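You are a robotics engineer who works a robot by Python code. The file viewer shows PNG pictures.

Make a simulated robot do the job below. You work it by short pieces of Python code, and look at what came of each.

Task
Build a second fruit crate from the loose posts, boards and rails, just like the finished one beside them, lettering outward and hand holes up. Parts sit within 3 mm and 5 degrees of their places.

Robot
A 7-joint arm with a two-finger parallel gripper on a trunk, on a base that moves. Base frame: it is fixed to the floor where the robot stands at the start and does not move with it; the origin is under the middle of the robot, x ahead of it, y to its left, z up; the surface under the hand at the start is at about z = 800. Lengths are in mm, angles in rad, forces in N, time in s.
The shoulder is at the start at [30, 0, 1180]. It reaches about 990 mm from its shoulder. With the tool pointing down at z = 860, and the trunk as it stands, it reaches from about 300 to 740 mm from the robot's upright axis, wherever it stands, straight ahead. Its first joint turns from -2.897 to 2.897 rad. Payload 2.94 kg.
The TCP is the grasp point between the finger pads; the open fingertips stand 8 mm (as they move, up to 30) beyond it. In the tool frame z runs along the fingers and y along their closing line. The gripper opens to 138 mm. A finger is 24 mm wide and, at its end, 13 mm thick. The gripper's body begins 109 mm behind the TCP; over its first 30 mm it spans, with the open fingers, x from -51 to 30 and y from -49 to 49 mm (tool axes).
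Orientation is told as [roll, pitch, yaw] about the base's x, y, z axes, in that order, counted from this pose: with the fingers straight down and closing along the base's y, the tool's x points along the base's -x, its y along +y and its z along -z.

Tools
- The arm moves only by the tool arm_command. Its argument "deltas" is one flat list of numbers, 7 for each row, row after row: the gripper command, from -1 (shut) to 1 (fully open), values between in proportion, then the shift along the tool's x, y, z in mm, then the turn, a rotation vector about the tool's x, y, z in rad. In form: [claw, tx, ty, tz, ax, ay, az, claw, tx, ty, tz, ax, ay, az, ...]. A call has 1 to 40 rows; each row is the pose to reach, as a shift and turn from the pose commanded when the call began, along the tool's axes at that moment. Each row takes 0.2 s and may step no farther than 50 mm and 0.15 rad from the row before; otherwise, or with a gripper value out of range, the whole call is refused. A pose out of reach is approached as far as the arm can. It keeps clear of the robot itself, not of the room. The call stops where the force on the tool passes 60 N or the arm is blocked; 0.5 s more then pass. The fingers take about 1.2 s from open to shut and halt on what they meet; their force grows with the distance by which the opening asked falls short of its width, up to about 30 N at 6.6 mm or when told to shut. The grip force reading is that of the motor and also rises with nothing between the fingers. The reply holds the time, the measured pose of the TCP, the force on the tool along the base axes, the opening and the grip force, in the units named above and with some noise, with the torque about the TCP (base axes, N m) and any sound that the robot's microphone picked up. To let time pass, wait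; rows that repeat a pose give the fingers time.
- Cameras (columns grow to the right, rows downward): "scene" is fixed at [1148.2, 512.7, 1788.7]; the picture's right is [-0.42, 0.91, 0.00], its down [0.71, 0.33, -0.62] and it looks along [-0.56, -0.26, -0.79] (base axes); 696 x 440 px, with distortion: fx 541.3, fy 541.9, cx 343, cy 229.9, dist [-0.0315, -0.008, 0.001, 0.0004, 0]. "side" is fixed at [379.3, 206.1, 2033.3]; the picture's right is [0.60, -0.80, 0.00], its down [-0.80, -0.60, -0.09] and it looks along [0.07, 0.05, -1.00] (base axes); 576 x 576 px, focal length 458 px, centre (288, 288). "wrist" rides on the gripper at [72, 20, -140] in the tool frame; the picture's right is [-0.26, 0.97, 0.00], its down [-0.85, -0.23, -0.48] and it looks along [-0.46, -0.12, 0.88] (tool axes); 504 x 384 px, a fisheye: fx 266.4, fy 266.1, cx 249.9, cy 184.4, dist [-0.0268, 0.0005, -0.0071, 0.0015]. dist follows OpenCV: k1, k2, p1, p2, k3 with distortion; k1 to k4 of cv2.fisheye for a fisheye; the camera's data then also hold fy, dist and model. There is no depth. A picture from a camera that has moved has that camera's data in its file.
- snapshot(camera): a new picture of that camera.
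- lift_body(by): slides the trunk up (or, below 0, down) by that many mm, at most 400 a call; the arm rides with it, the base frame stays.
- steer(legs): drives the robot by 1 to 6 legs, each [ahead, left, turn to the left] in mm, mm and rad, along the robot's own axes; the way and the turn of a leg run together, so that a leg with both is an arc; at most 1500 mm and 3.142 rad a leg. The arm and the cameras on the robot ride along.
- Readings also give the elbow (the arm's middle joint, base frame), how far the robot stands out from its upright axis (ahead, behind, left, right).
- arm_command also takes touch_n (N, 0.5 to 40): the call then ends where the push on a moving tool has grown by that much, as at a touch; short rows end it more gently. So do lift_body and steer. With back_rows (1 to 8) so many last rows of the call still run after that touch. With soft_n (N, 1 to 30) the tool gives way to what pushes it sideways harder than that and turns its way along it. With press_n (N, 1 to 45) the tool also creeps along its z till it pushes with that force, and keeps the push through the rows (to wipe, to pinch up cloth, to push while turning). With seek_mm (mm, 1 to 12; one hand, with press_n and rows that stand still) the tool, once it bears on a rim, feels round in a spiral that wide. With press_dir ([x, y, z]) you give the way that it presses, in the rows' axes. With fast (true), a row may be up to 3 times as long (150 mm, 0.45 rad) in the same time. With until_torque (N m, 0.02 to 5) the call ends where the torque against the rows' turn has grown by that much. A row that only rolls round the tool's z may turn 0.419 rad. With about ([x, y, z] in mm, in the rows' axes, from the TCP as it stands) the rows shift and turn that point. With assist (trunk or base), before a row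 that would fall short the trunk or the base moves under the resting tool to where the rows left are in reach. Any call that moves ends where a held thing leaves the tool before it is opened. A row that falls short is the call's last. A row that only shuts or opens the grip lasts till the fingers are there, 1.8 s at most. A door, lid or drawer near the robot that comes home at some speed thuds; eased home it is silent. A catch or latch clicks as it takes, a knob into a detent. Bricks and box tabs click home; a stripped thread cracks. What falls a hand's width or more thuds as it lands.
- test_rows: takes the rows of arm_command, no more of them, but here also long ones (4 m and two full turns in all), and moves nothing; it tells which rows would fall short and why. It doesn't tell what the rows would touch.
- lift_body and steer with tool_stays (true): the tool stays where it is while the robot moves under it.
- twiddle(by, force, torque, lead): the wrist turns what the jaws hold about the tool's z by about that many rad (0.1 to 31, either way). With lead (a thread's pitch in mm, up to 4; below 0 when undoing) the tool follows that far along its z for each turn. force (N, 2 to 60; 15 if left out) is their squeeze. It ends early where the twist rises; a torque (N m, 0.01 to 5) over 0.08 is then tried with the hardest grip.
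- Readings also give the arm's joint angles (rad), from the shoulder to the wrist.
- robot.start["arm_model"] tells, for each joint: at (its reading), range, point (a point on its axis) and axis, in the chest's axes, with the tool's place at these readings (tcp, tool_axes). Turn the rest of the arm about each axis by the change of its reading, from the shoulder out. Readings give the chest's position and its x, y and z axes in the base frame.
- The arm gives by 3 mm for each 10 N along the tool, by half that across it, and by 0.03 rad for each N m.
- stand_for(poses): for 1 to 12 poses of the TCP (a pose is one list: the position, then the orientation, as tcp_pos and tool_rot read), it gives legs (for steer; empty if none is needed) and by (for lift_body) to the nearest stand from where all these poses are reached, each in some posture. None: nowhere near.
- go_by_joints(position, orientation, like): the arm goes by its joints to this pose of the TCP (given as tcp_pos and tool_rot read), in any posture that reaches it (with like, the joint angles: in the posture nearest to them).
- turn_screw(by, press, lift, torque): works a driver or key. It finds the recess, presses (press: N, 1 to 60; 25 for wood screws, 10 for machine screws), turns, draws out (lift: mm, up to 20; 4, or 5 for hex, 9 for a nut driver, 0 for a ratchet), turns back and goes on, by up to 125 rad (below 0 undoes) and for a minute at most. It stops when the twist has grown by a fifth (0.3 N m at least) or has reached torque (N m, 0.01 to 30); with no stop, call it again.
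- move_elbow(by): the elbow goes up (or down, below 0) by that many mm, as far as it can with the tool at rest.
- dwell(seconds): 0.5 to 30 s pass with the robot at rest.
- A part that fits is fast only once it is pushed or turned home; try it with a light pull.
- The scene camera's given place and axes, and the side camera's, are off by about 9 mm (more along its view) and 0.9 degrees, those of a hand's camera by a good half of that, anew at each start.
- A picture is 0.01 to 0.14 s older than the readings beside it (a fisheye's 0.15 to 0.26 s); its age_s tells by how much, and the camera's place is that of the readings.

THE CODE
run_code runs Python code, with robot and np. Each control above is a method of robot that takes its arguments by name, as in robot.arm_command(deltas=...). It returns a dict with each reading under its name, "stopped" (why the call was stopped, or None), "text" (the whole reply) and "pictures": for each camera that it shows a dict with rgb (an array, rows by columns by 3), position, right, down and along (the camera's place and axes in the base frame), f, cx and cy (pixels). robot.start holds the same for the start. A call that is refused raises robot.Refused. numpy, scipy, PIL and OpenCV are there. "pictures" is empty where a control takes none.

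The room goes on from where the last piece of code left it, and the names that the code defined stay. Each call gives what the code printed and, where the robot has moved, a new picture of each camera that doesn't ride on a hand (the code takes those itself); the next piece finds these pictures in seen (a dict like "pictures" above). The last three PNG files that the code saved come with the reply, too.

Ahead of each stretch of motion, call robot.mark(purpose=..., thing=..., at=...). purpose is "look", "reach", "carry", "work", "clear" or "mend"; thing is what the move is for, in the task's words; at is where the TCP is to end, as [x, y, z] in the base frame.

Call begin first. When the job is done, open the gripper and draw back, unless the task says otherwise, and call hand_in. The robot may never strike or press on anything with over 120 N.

Request:
begin()

```text
The code runs in /workdir/runs/start0.
t: 0.0
tcp_pos: [424.6, -86.9, 1043.8]
tool_rot: [0.001, 0.0, 0.0]
ft_force: [0.1, 0.5, 0.8]
ft_torque: [-0.01, -0.01, 0.01]
width: 137.8
finger_force: 0.0
joint angles: [0.236, 0.237, 0.023, 2.056, -0.007, 0.848, -0.208]
elbow: [146.3, -28.7, 1522.6]
trunk travel left (down, up): [-400.0, 54.0]
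robot x, y, heading: [0.2, 2.2, -0.001]
stands out: [475.0, 283.0, 283.0, 283.0]
chest position: [-0.9, -0.9, 1179.3]
chest axes: [[1.0, 0.0, 0.0], [0.0, 1.0, 0.0], [0.0, 0.0, 1.0]]
at 0 s; pictures: scene, side
```

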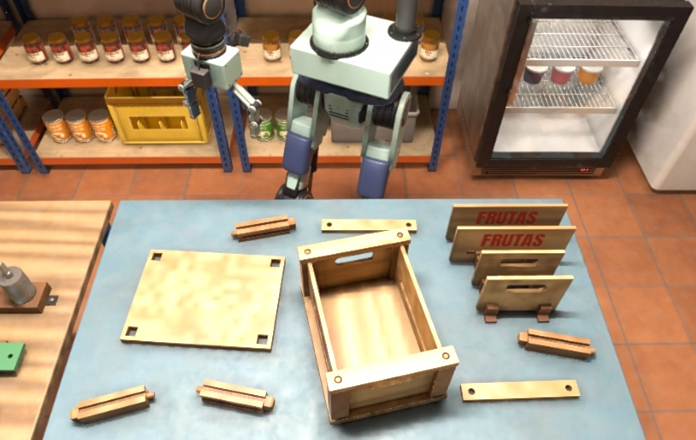

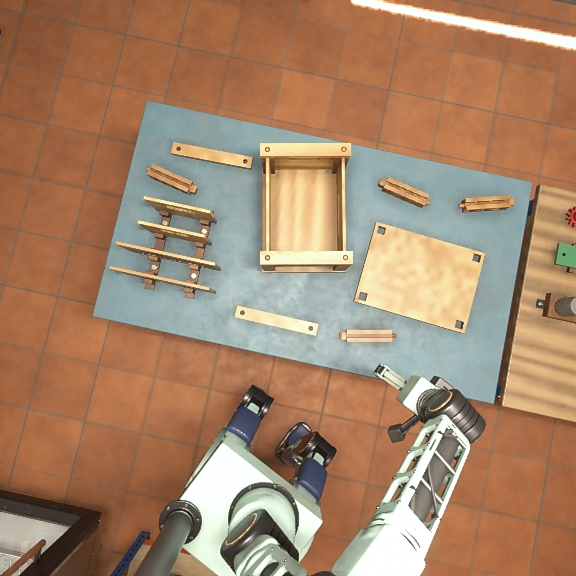

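```python
import cv2, json
from PIL import Image
print(robot.start.keys())
for k,v in robot.start.items():
    if k not in('pictures','text'): print(k,v)
for k,p in robot.start['pictures'].items():
    print(k,{a:(b if a!='rgb' else b.shape) for a,b in p.items()})
w=robot.snapshot(camera='wrist')
print(w['text'])
for k,p in w['pictures'].items():
    print(k,{a:(b if a!='rgb' else b.shape) for a,b in p.items()})
def up(img,box,s,name):
    x0,y0,x1,y1=box
    im=cv2.resize(img[y0:y1,x0:x1],None,fx=s,fy=s,interpolation=cv2.INTER_CUBIC)
    Image.fromarray(im).save(name)
P0=robot.start['pictures']
up(P0['scene']['rgb'],(50,180,660,440),3,'a.png')
up(P0['side']['rgb'],(80,90,540,410),3.5,'b.png')
up(w['pictures']['wrist']['rgb'],(0,0,504,384),2,'c.png')
```

```text
dict_keys(['stopped', 'text', 't', 'tcp_pos', 'tool_rot', 'ft_force', 'ft_torque', 'width', 'finger_force', 'joint angles', 'elbow', 'trunk travel left (down, up)', 'robot x, y, heading', 'stands out', 'chest position', 'chest axes', 'pictures', 'arm_model'])
stopped None
t 0.0
tcp_pos [424.6, -86.9, 1043.8]
tool_rot [0.001, 0.0, 0.0]
ft_force [0.1, 0.5, 0.8]
ft_torque [-0.01, -0.01, 0.01]
width 137.8
finger_force 0.0
joint angles [0.236, 0.237, 0.023, 2.056, -0.007, 0.848, -0.208]
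elbow [146.3, -28.7, 1522.6]
trunk travel left (down, up) [-400.0, 54.0]
robot x, y, heading [0.2, 2.2, -0.001]
stands out [475.0, 283.0, 283.0, 283.0]
chest position [-0.9, -0.9, 1179.3]
chest axes [[1.0, 0.0, 0.0], [0.0, 1.0, 0.0], [0.0, 0.0, 1.0]]
arm_model {'at': [0.23579, 0.23719, 0.02321, 2.05547, -0.00733, 0.84893, -0.20839], 'range': [[-2.86234, 2.86234], [-1.46608, 2.05949], [-2.56563, 2.56563], [0.03491, 2.56563], [-2.86234, 2.86234], [-2.00713, 2.00713], [-3.00197, 3.00197]], 'point': [[30.0, 0.0, -140.0], [30.0, 0.0, 0.0], [54.7, -5.9, 105.0], [144.8, -26.8, 341.9], [249.1, -49.1, 293.6], [423.9, -86.0, 136.3], [423.9, -86.0, 66.3]], 'axis': [[0.0, 0.0, -1.0], [0.2336, 0.9723, 0.0], [0.2285, -0.0549, 0.972], [0.2116, 0.9773, 0.0055], [0.7344, -0.1553, -0.6607], [0.2068, 0.9784, 0.0], [0.0001, 0.0, -1.0]], 'slides': [False, False, False, False, False, False, False], 'tcp': [423.9, -86.0, -135.7], 'tool_axes': [[-1.0, -0.0001, -0.0001], [-0.0001, 1.0, 0.0], [0.0001, 0.0, -1.0]]}
scene {'position': array([1148.2,  512.7, 1788.7]), 'right': array([-0.4211,  0.907 ,  0.    ]), 'down': array([ 0.7135,  0.3313, -0.6174]), 'along': array([-0.56  , -0.26  , -0.7867]), 'f': 541.3, 'cx': 343.0, 'cy': 229.9, 'fy': 541.9, 'dist': array([-0.0315, -0.008 ,  0.001 ,  0.0004,  0.    ]), 'model': 'radial', 'age_s': 0.031, 'rgb': (440, 696, 3)}
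wrist {'position': array([ 350.6,  -66. , 1183.5]), 'right': array([2.607e-01, 9.654e-01, 2.000e-04]), 'down': array([ 0.8489, -0.2293,  0.4761]), 'along': array([ 0.4597, -0.124 , -0.8794]), 'f': 266.4, 'cx': 249.9, 'cy': 184.4, 'fy': 266.1, 'dist': array([-0.0268,  0.0005, -0.0071,  0.0015]), 'model': 'fisheye', 'age_s': 0.226, 'rgb': (384, 504, 3)}
side {'position': array([ 379.3,  206.1, 2033.3]), 'right': array([ 0.6004, -0.7997,  0.    ]), 'down': array([-0.7964, -0.5979, -0.091 ]), 'along': array([ 0.0728,  0.0546, -0.9959]), 'f': 458.5, 'cx': 288.0, 'cy': 288.0, 'age_s': 0.043, 'rgb': (576, 576, 3)}
taken
wrist {'position': array([ 350.6,  -66. , 1183.5]), 'right': array([2.607e-01, 9.654e-01, 2.000e-04]), 'down': array([ 0.8489, -0.2293,  0.4761]), 'along': array([ 0.4597, -0.124 , -0.8794]), 'f': 266.4, 'cx': 249.9, 'cy': 184.4, 'fy': 266.1, 'dist': array([-0.0268,  0.0005, -0.0071,  0.0015]), 'model': 'fisheye', 'age_s': 0.226, 'rgb': (384, 504, 3)}
at 0 s; pictures: a.png, b.png, c.png
```

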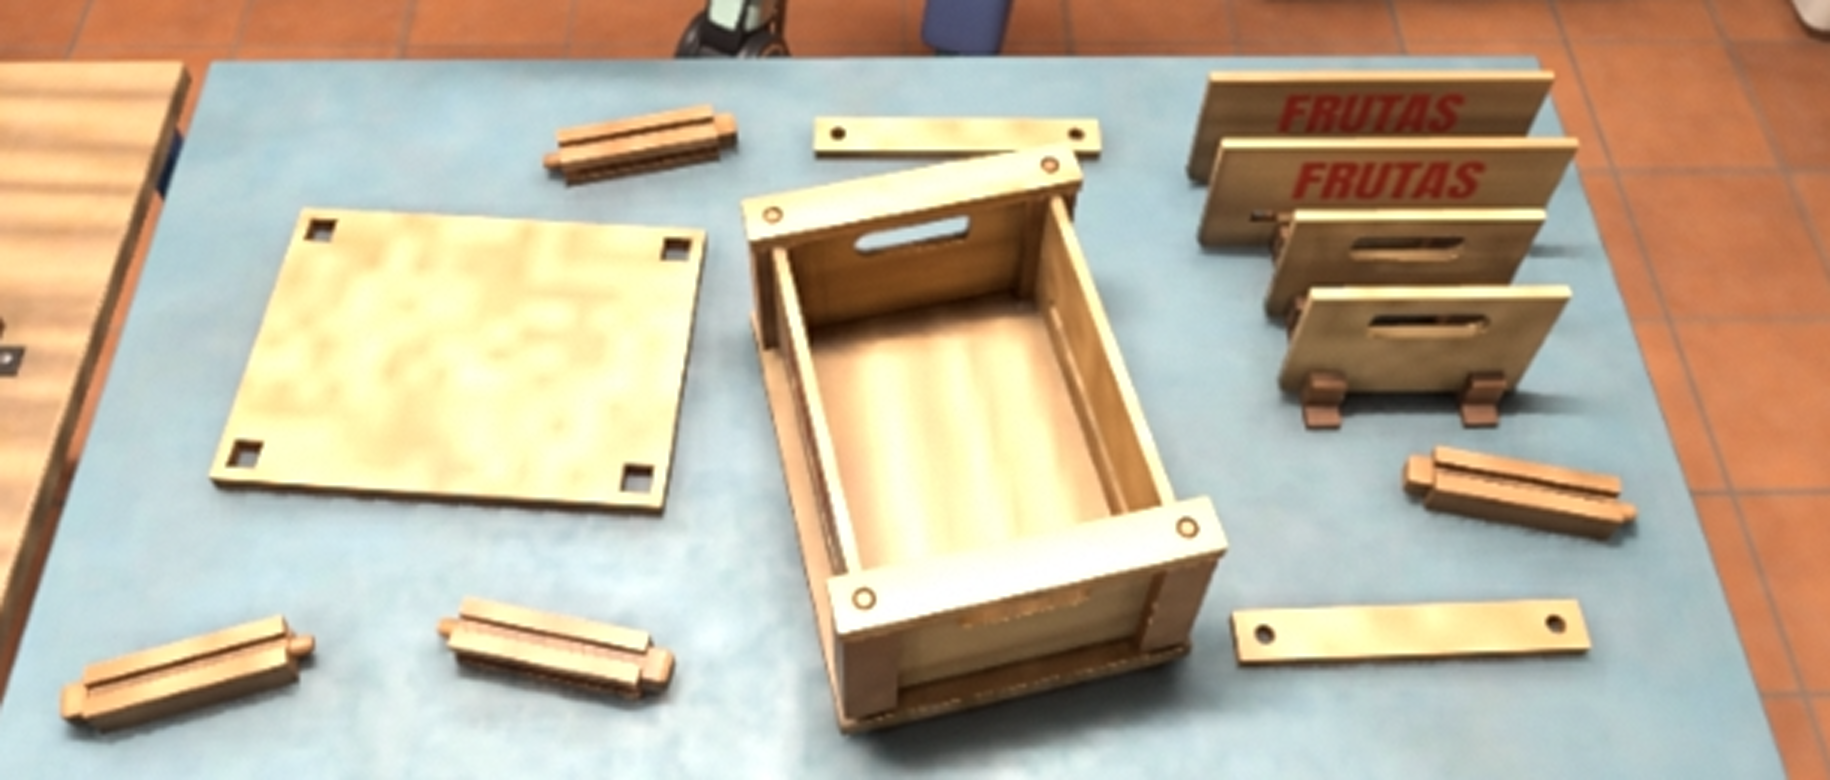

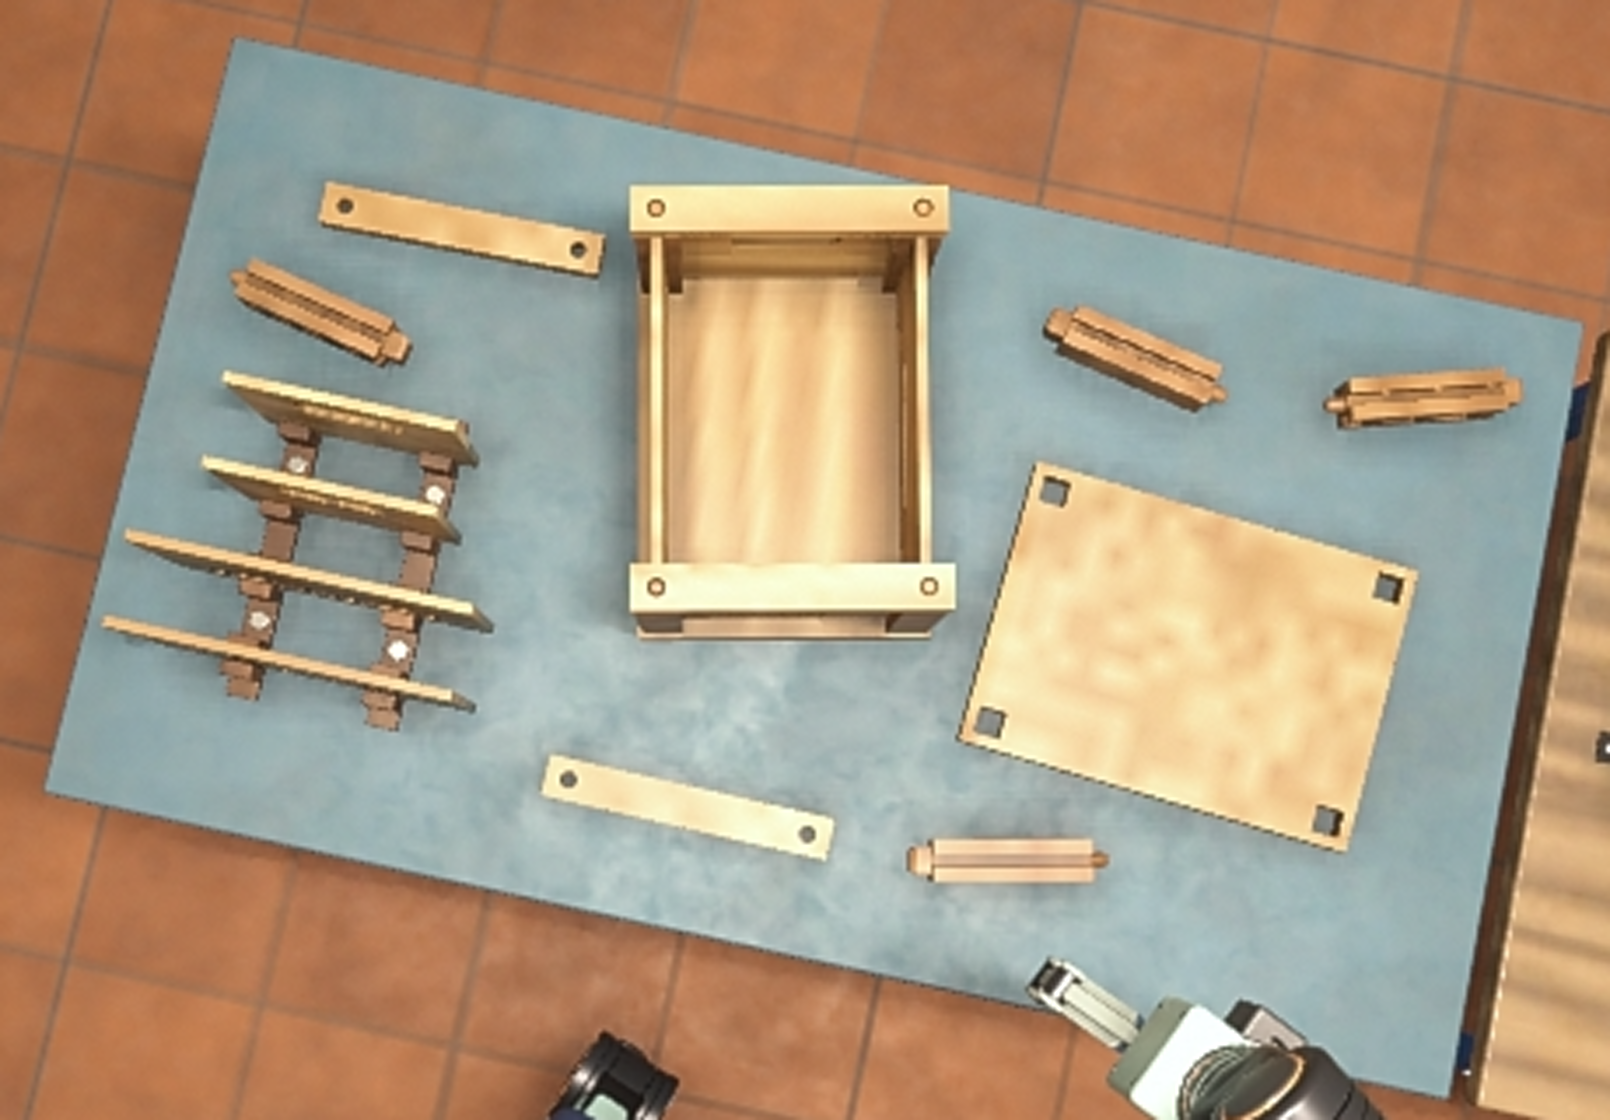

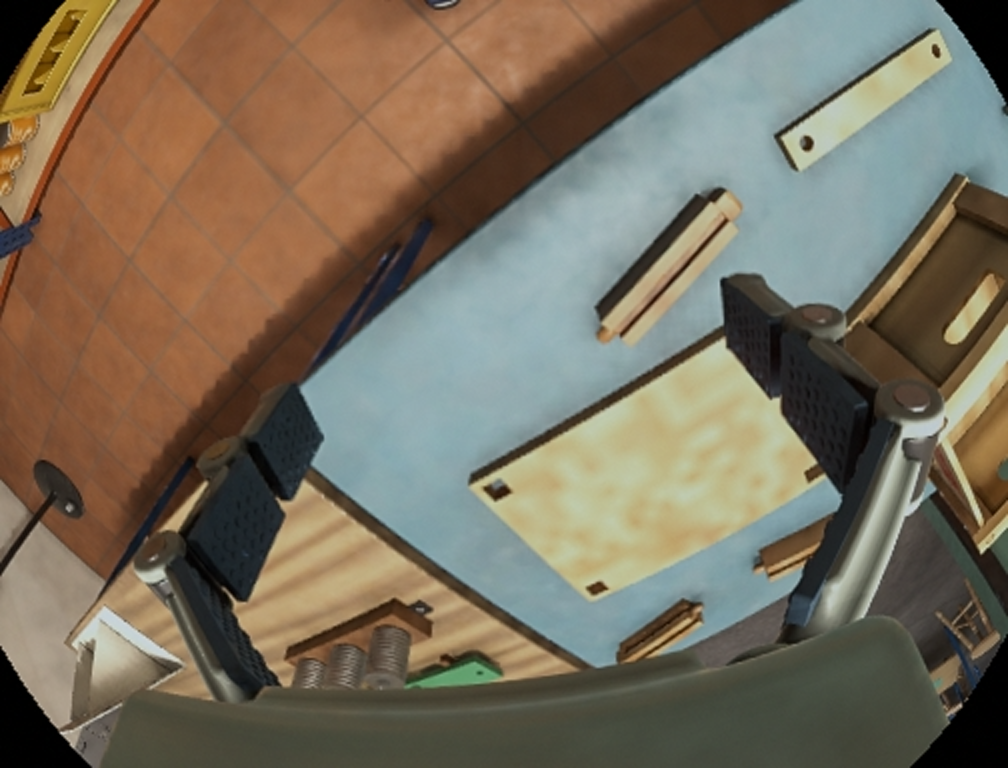

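```python
from scipy.spatial.transform import Rotation as Rot
from scipy.optimize import least_squares
np.set_printoptions(precision=2,suppress=True,linewidth=160)
def snap(cam,n=6):
    ps=[robot.snapshot(camera=cam)['pictures'][cam] for i in range(n)]
    p=dict(ps[-1]); p['rgb']=np.clip(np.mean([q['rgb'].astype(float) for q in ps],0)+0.5,0,255).astype(np.uint8)
    for k in('position','right','down','along'): p[k]=np.mean([q[k] for q in ps],0)
    return p
def Rc(p):
    M=np.array([p['right'],p['down'],p['along']],float)
    U,S,Vt=np.linalg.svd(M); return U@Vt
def proj(p,X):
    X=np.atleast_2d(np.array(X,float)); c=(X-p['position'])@Rc(p).T
    fx=p['f'];fy=p.get('fy',fx); m=p.get('model')
    if m=='fisheye':
        r=np.hypot(c[:,0],c[:,1]); th=np.arctan2(r,c[:,2]); k=p['dist']
        td=th*(1+k[0]*th**2+k[1]*th**4+k[2]*th**6+k[3]*th**8)
        x=c[:,0]/np.maximum(r,1e-9)*td; y=c[:,1]/np.maximum(r,1e-9)*td
    else:
        x=c[:,0]/c[:,2]; y=c[:,1]/c[:,2]
        if m=='radial':
            k1,k2,p1,p2,k3=p['dist']; r2=x*x+y*y; d=1+k1*r2+k2*r2**2+k3*r2**3
            x,y=x*d+2*p1*x*y+p2*(r2+2*x*x), y*d+p1*(r2+2*y*y)+2*p2*x*y
    return np.stack([p['cx']+fx*x,p['cy']+fy*y],1)
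def ray(p,uv):
    uv=np.atleast_2d(np.array(uv,float)); fx=p['f'];fy=p.get('fy',fx); m=p.get('model')
    xd=(uv[:,0]-p['cx'])/fx; yd=(uv[:,1]-p['cy'])/fy
    if m=='fisheye':
        td=np.hypot(xd,yd); th=td.copy(); k=p['dist']
        for i in range(30): th=td/(1+k[0]*th**2+k[1]*th**4+k[2]*th**6+k[3]*th**8)
        s=np.sin(th)/np.maximum(td,1e-9); c=np.stack([xd*s,yd*s,np.cos(th)],1)
    else:
        x,y=xd.copy(),yd.copy()
        if m=='radial':
            k1,k2,p1,p2,k3=p['dist']
            for i in range(20):
                r2=x*x+y*y; d=1+k1*r2+k2*r2**2+k3*r2**3
                x,y=(xd-2*p1*x*y-p2*(r2+2*x*x))/d,(yd-p1*(r2+2*y*y)-2*p2*x*y)/d
        c=np.stack([x,y,np.ones_like(x)],1); c/=np.linalg.norm(c,axis=1)[:,None]
    return c@Rc(p)
def onz(p,uv,z):
    d=ray(p,uv); t=(z-p['position'][2])/d[:,2]; return p['position']+d*t[:,None]
def tri(obs):
    A=np.zeros((3,3));b=np.zeros(3)
    for p,uv in obs:
        d=ray(p,uv)[0]; M=np.eye(3)-np.outer(d,d); A+=M; b+=M@p['position']
    X=np.linalg.solve(A,b); return X,[ (proj(p,X)[0]-uv).round(1) for p,uv in obs]
def crop(p,box,s,name=None,pts=None,lines=None,grid=10,gamma=1.0):
    img=p['rgb'] if isinstance(p,dict) else p
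    x0,y0,x1,y1=box
    M=np.array([[s,0,-x0*s],[0,s,-y0*s]],float)  # out = s*(uv - x0)
    im=cv2.warpAffine(img,M,(int((x1-x0)*s),int((y1-y0)*s)),flags=cv2.INTER_CUBIC)
    if gamma!=1: im=(255*(im/255.)**gamma).astype(np.uint8)
    im=np.ascontiguousarray(im)
    if grid:
        for x in range((x0//grid+1)*grid,x1,grid):
            cv2.line(im,(int((x-x0)*s),0),(int((x-x0)*s),8),(255,255,255),1); cv2.putText(im,str(x),(int((x-x0)*s)-12,20),0,0.4,(255,255,255),1)
        for y in range((y0//grid+1)*grid,y1,grid):
            cv2.line(im,(0,int((y-y0)*s)),(8,int((y-y0)*s)),(255,255,255),1); cv2.putText(im,str(y),(10,int((y-y0)*s)+4),0,0.4,(255,255,255),1)
    if lines is not None:
        for L in lines:
            q=((np.array(L)-[x0,y0])*s*16).astype(np.int32); cv2.polylines(im,[q],False,(255,0,255),1,cv2.LINE_AA,4)
    if pts is not None:
        for u,v in pts: cv2.circle(im,(int((u-x0)*s*16),int((v-y0)*s*16)),40,(255,0,0),-1,cv2.LINE_AA,4)
    if name: Image.fromarray(im).save(name)
    return im
SC0=snap('scene',12); SD0=snap('side',12); W0=snap('wrist',12)
a=[crop(SC0,b,9) for b in [(220,195,310,255),(510,315,600,375)]]
b=[crop(SC0,b,9) for b in [(68,370,158,430),(190,365,280,425)]]
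Image.fromarray(np.vstack([np.hstack(a),np.hstack(b)])).save('a.png')
a=[crop(SD0,b,11) for b in [(330,310,405,360),(135,155,210,205)]]
b=[crop(SD0,b,11) for b in [(450,180,525,230),(368,168,443,218)]]
Image.fromarray(np.vstack([np.hstack(a),np.hstack(b)])).save('b.png')
crop(SC0,(285,215,475,435),6,'c.png',gamma=0.8)
```

```text
at 0 s; pictures: a.png, b.png, c.png
```

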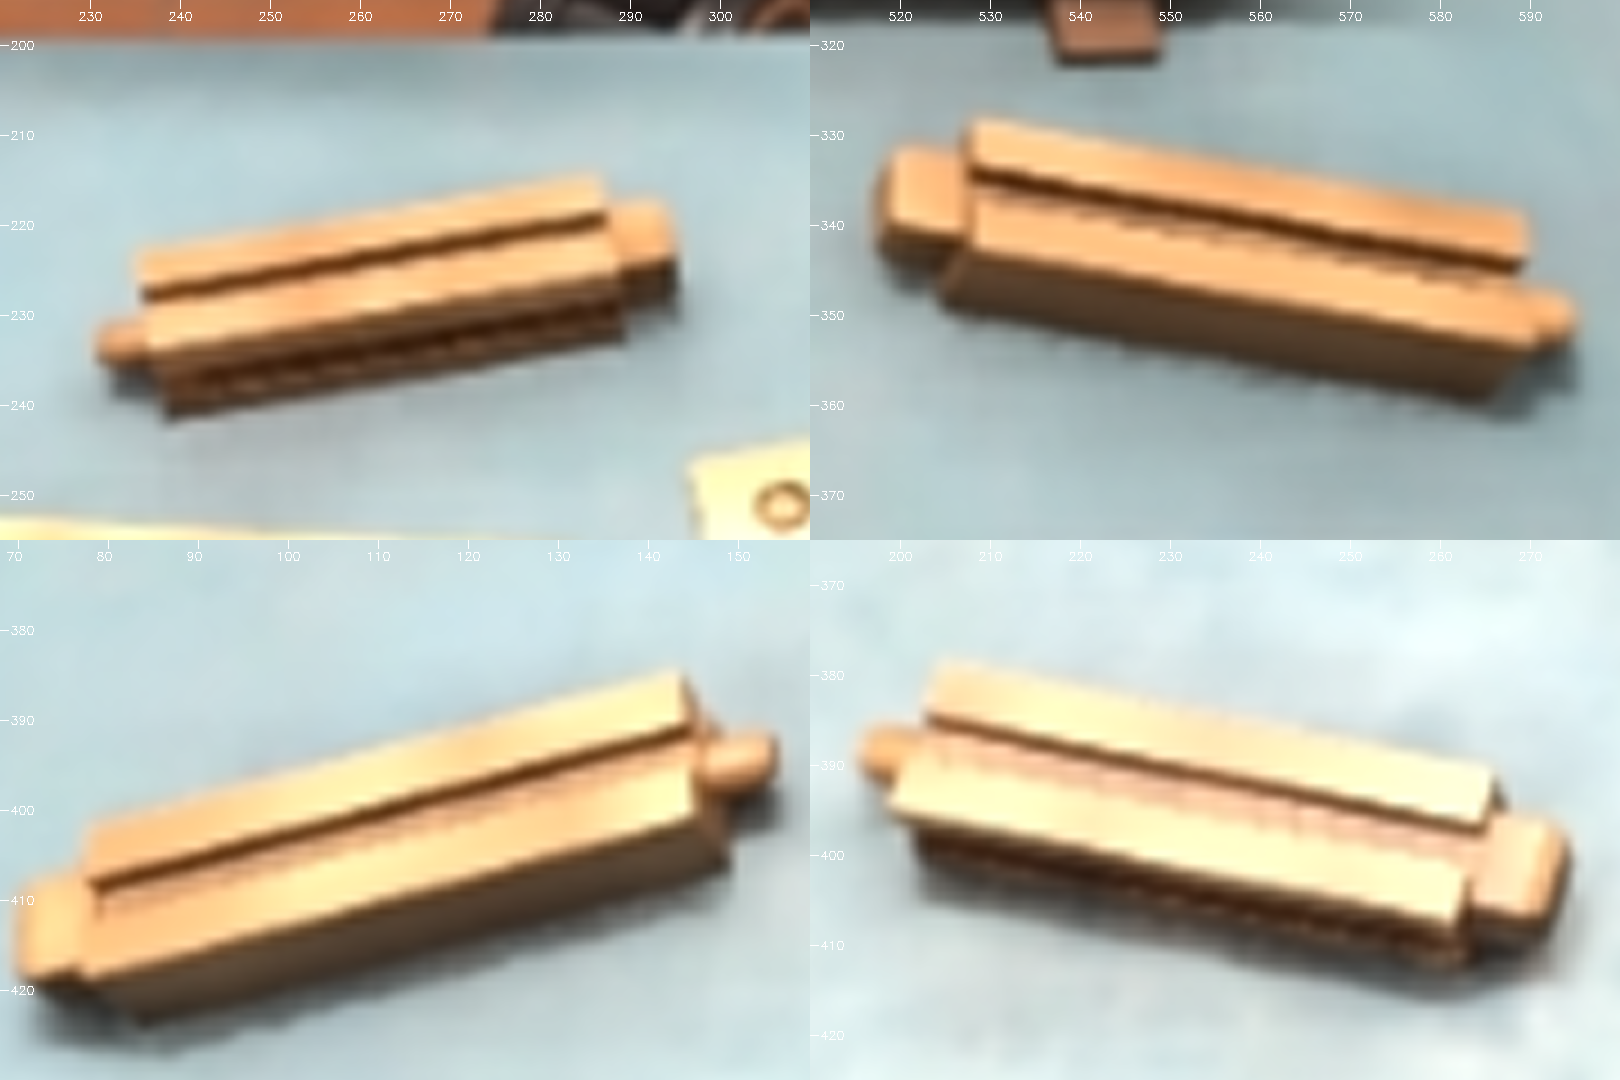

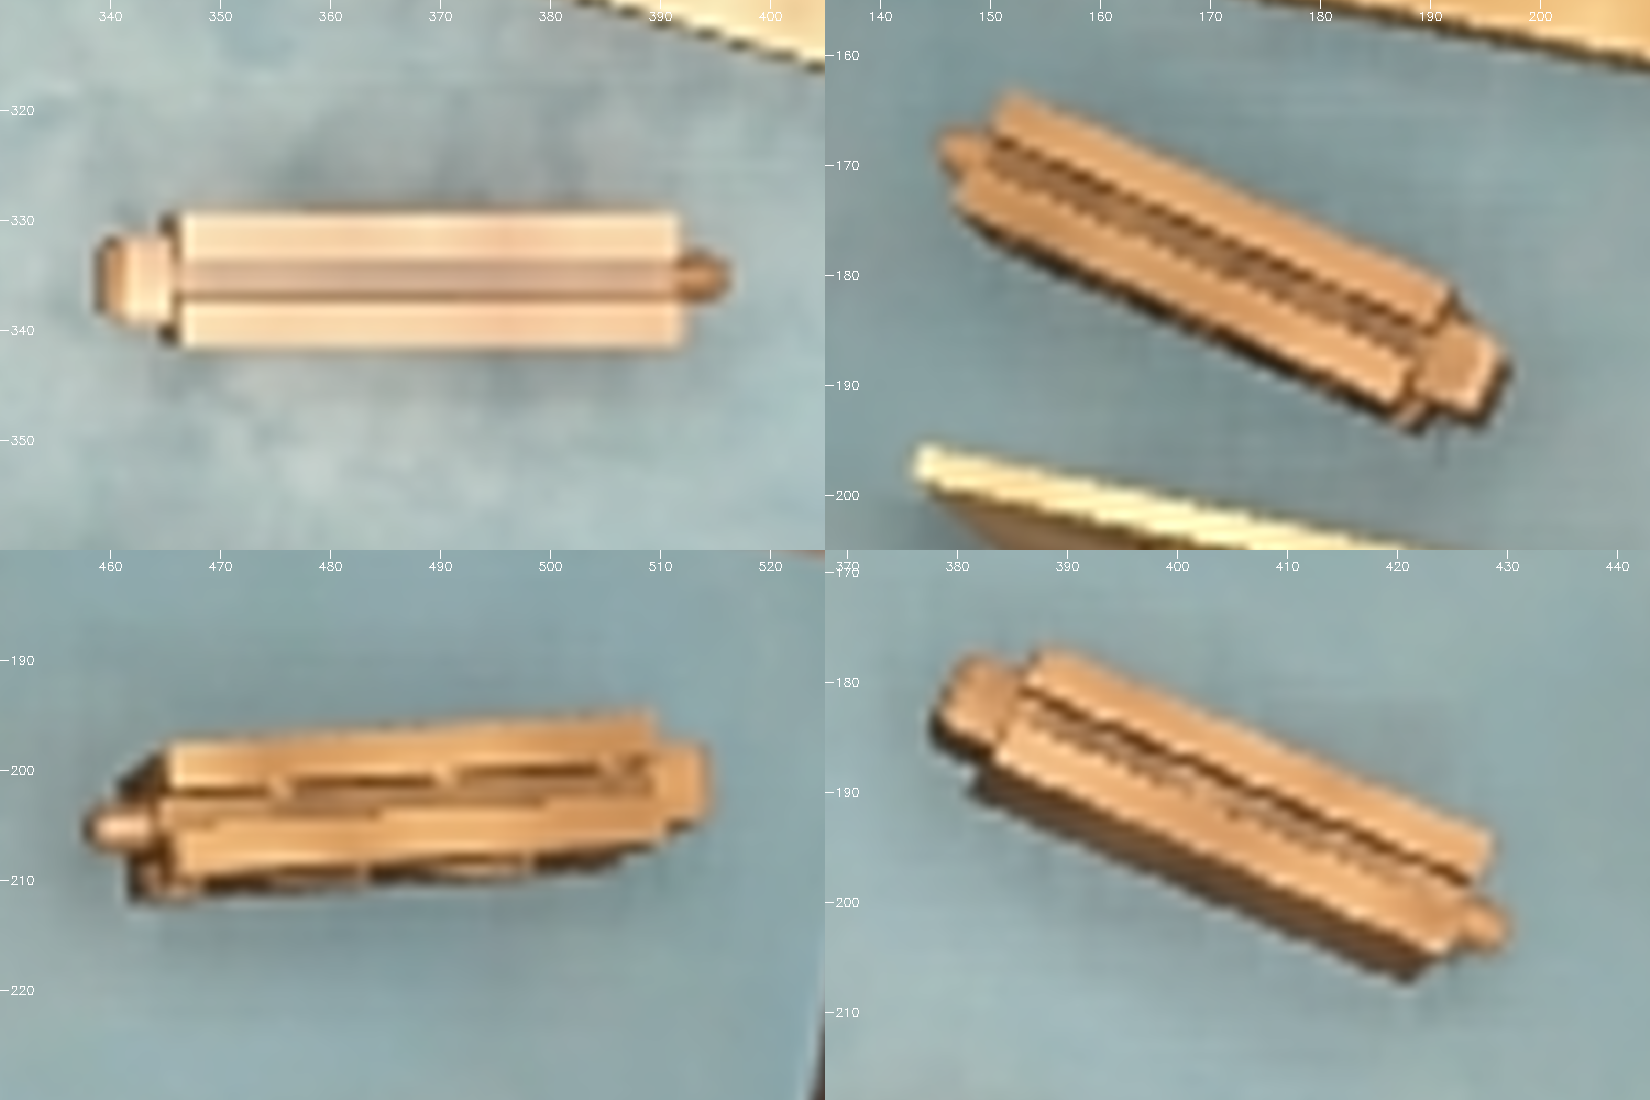

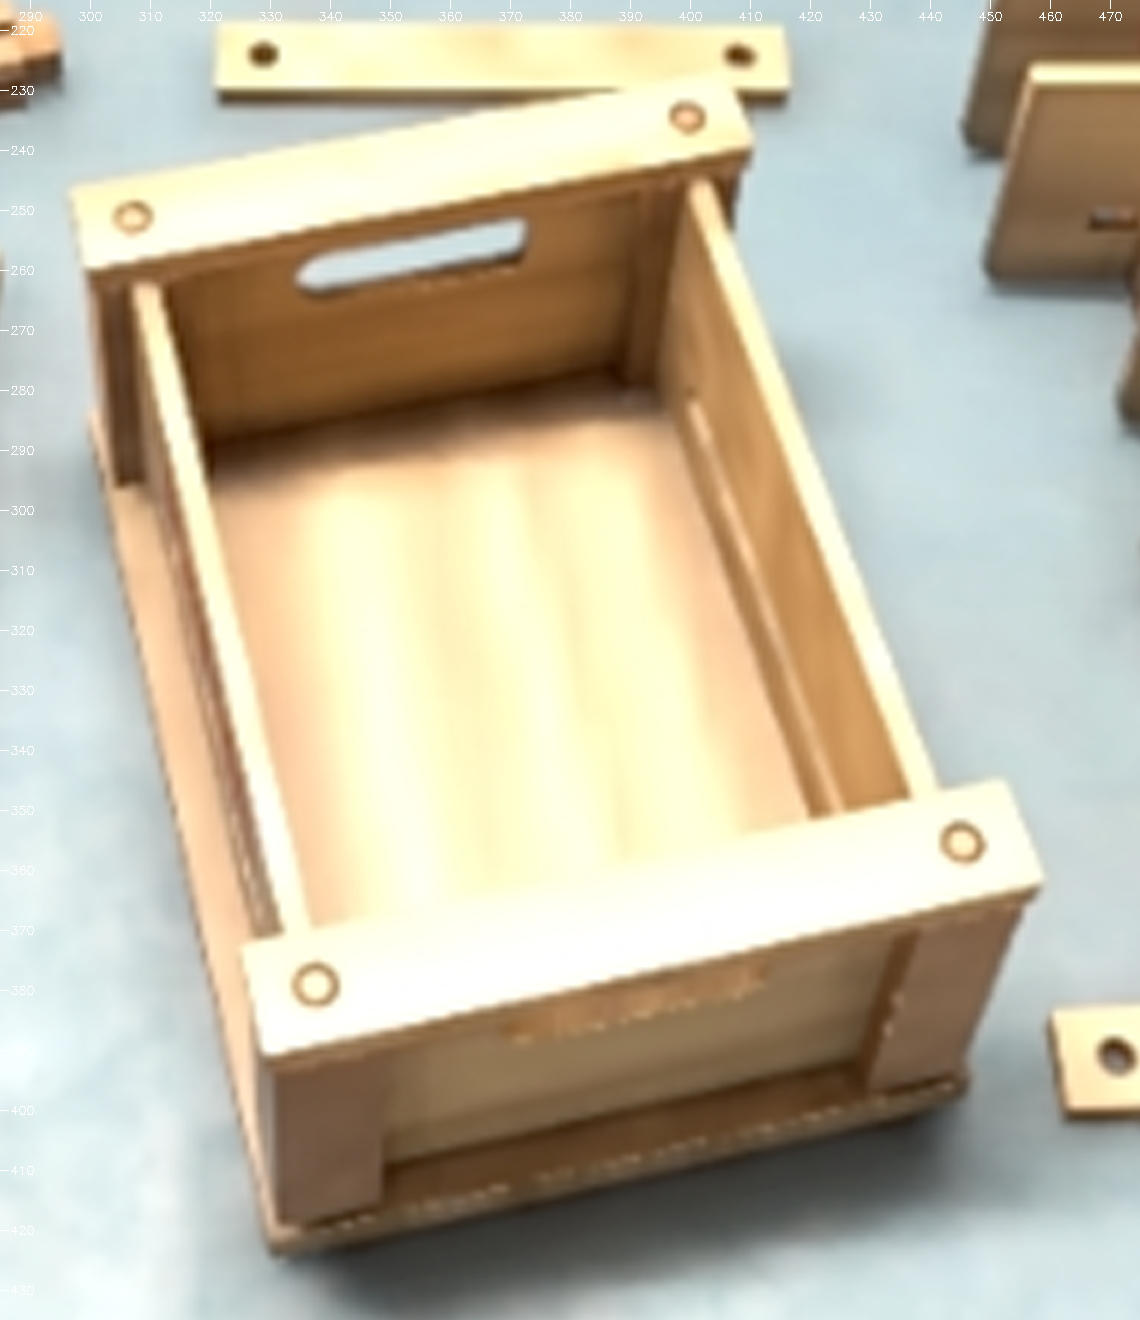

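```python
crop(SC0,(435,190,615,335),9,'a.png',gamma=0.8)
crop(SD0,(95,135,265,315),8,'b.png',gamma=0.9)
crop(SD0,(245,130,500,345),6,'c.png',gamma=1.0)
```

```text
at 0 s; pictures: a.png, b.png, c.png
```

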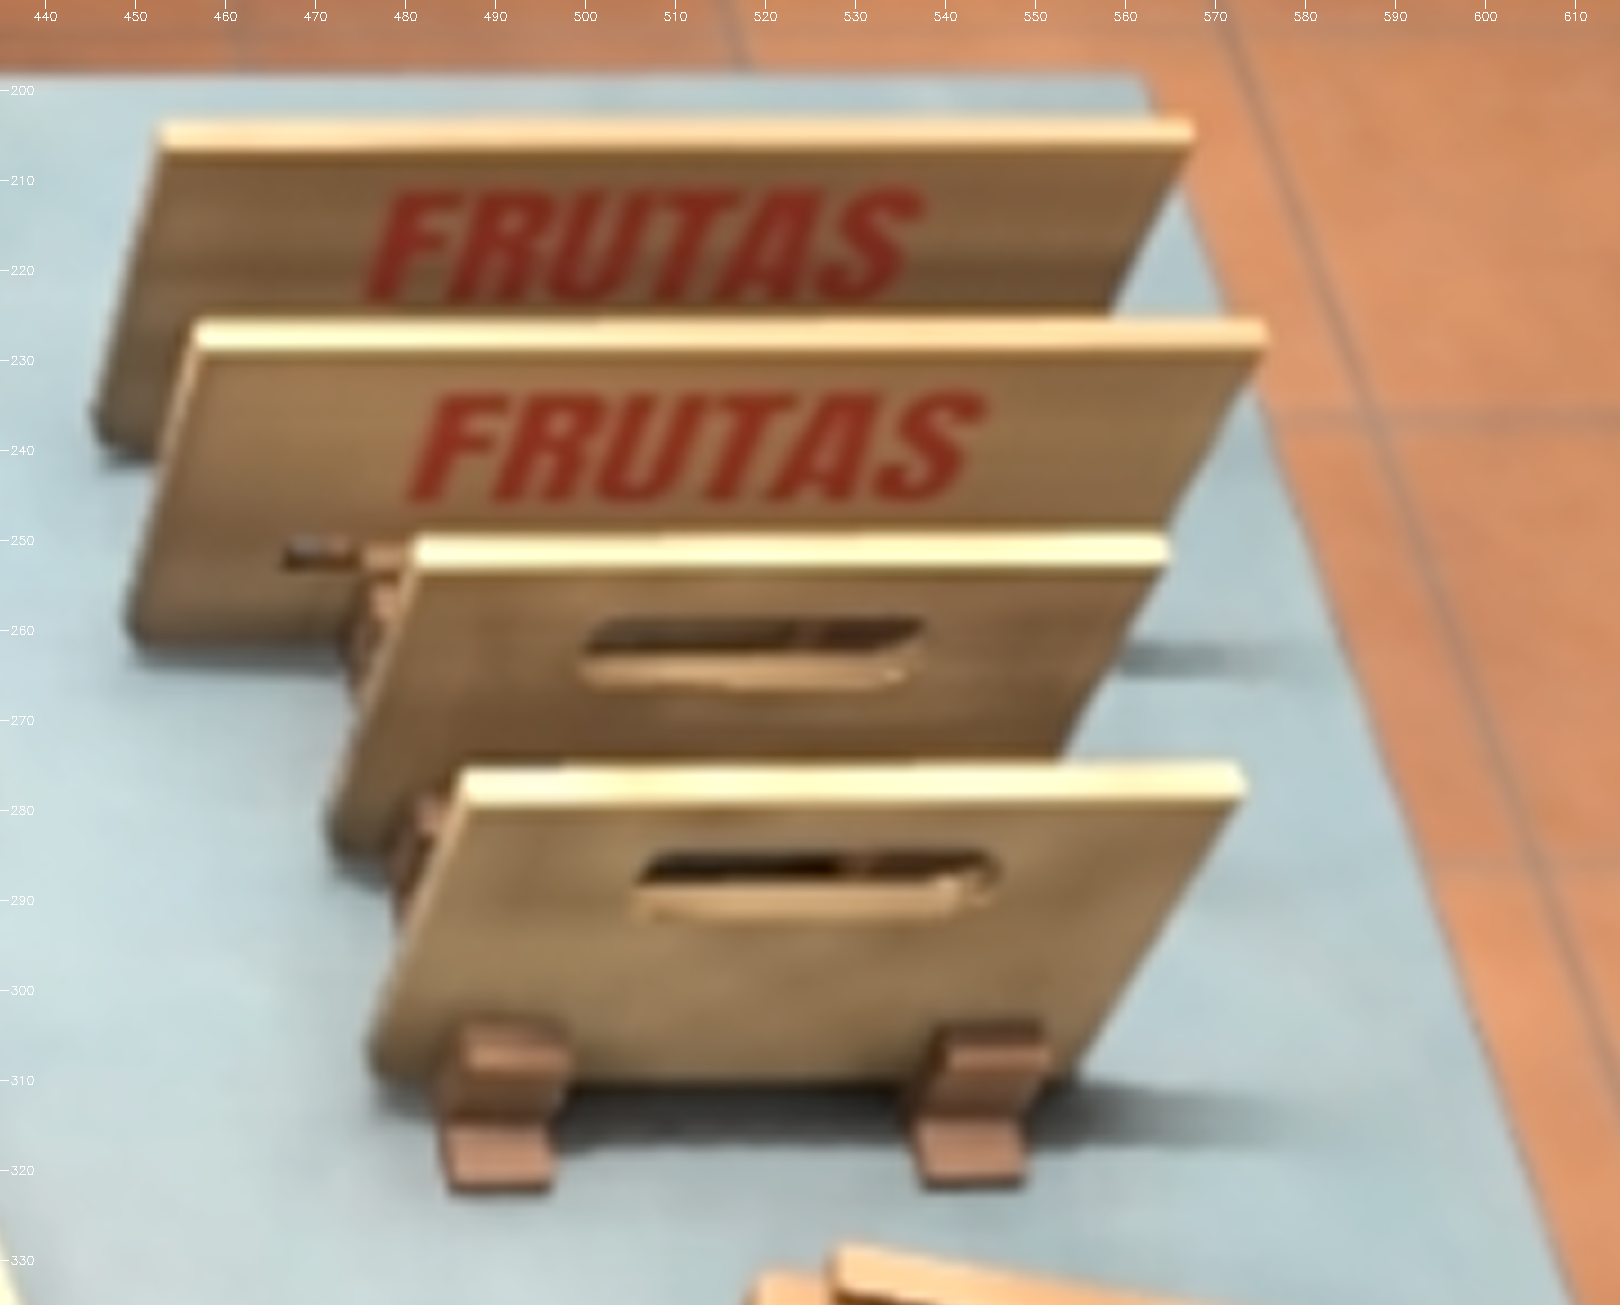

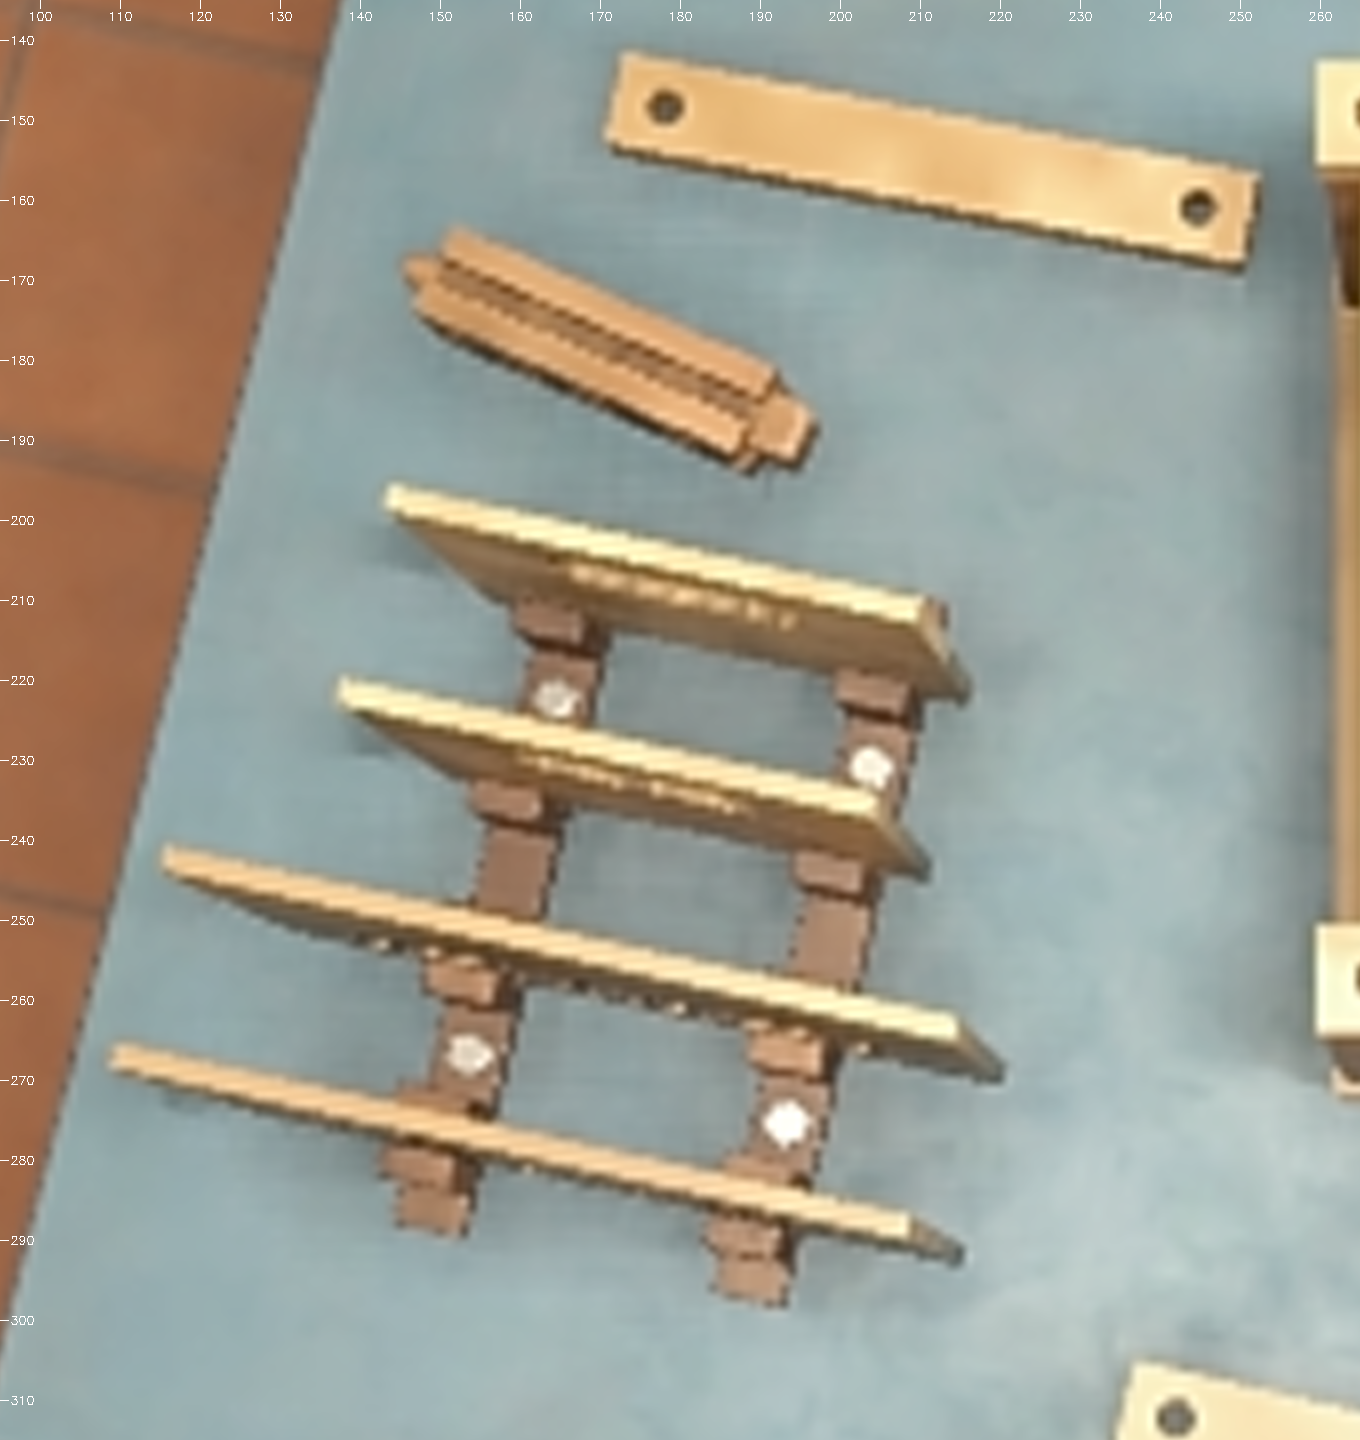

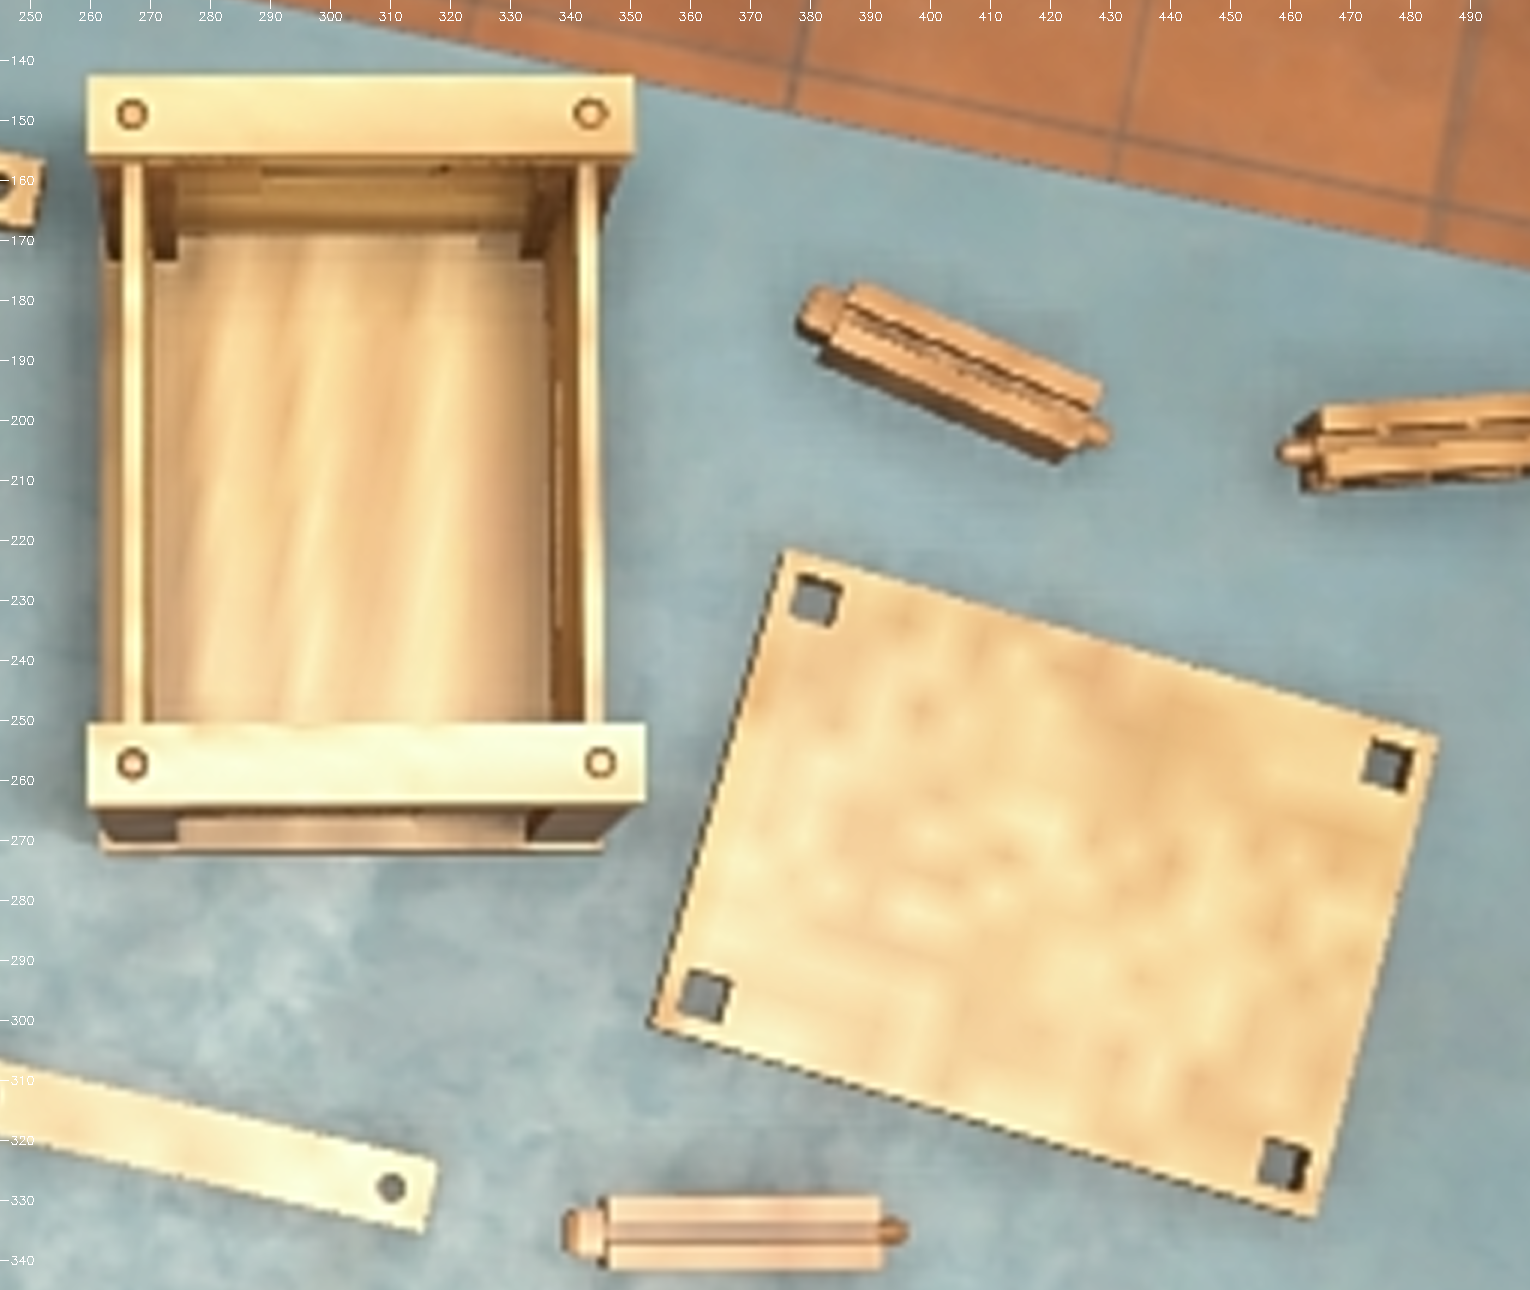

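```python
crop(SC0,(110,240,295,360),9,'a.png')
a=crop(SC0,(450,370,590,410),10); b=crop(SC0,(300,205,440,245),10); c=crop(SD0,(210,295,350,345),10)
Image.fromarray(np.vstack([a,b,c])).save('b.png')
crop(W0,(220,0,504,350),4.5,'c.png')
```

```text
at 0 s; pictures: a.png, b.png, c.png
```

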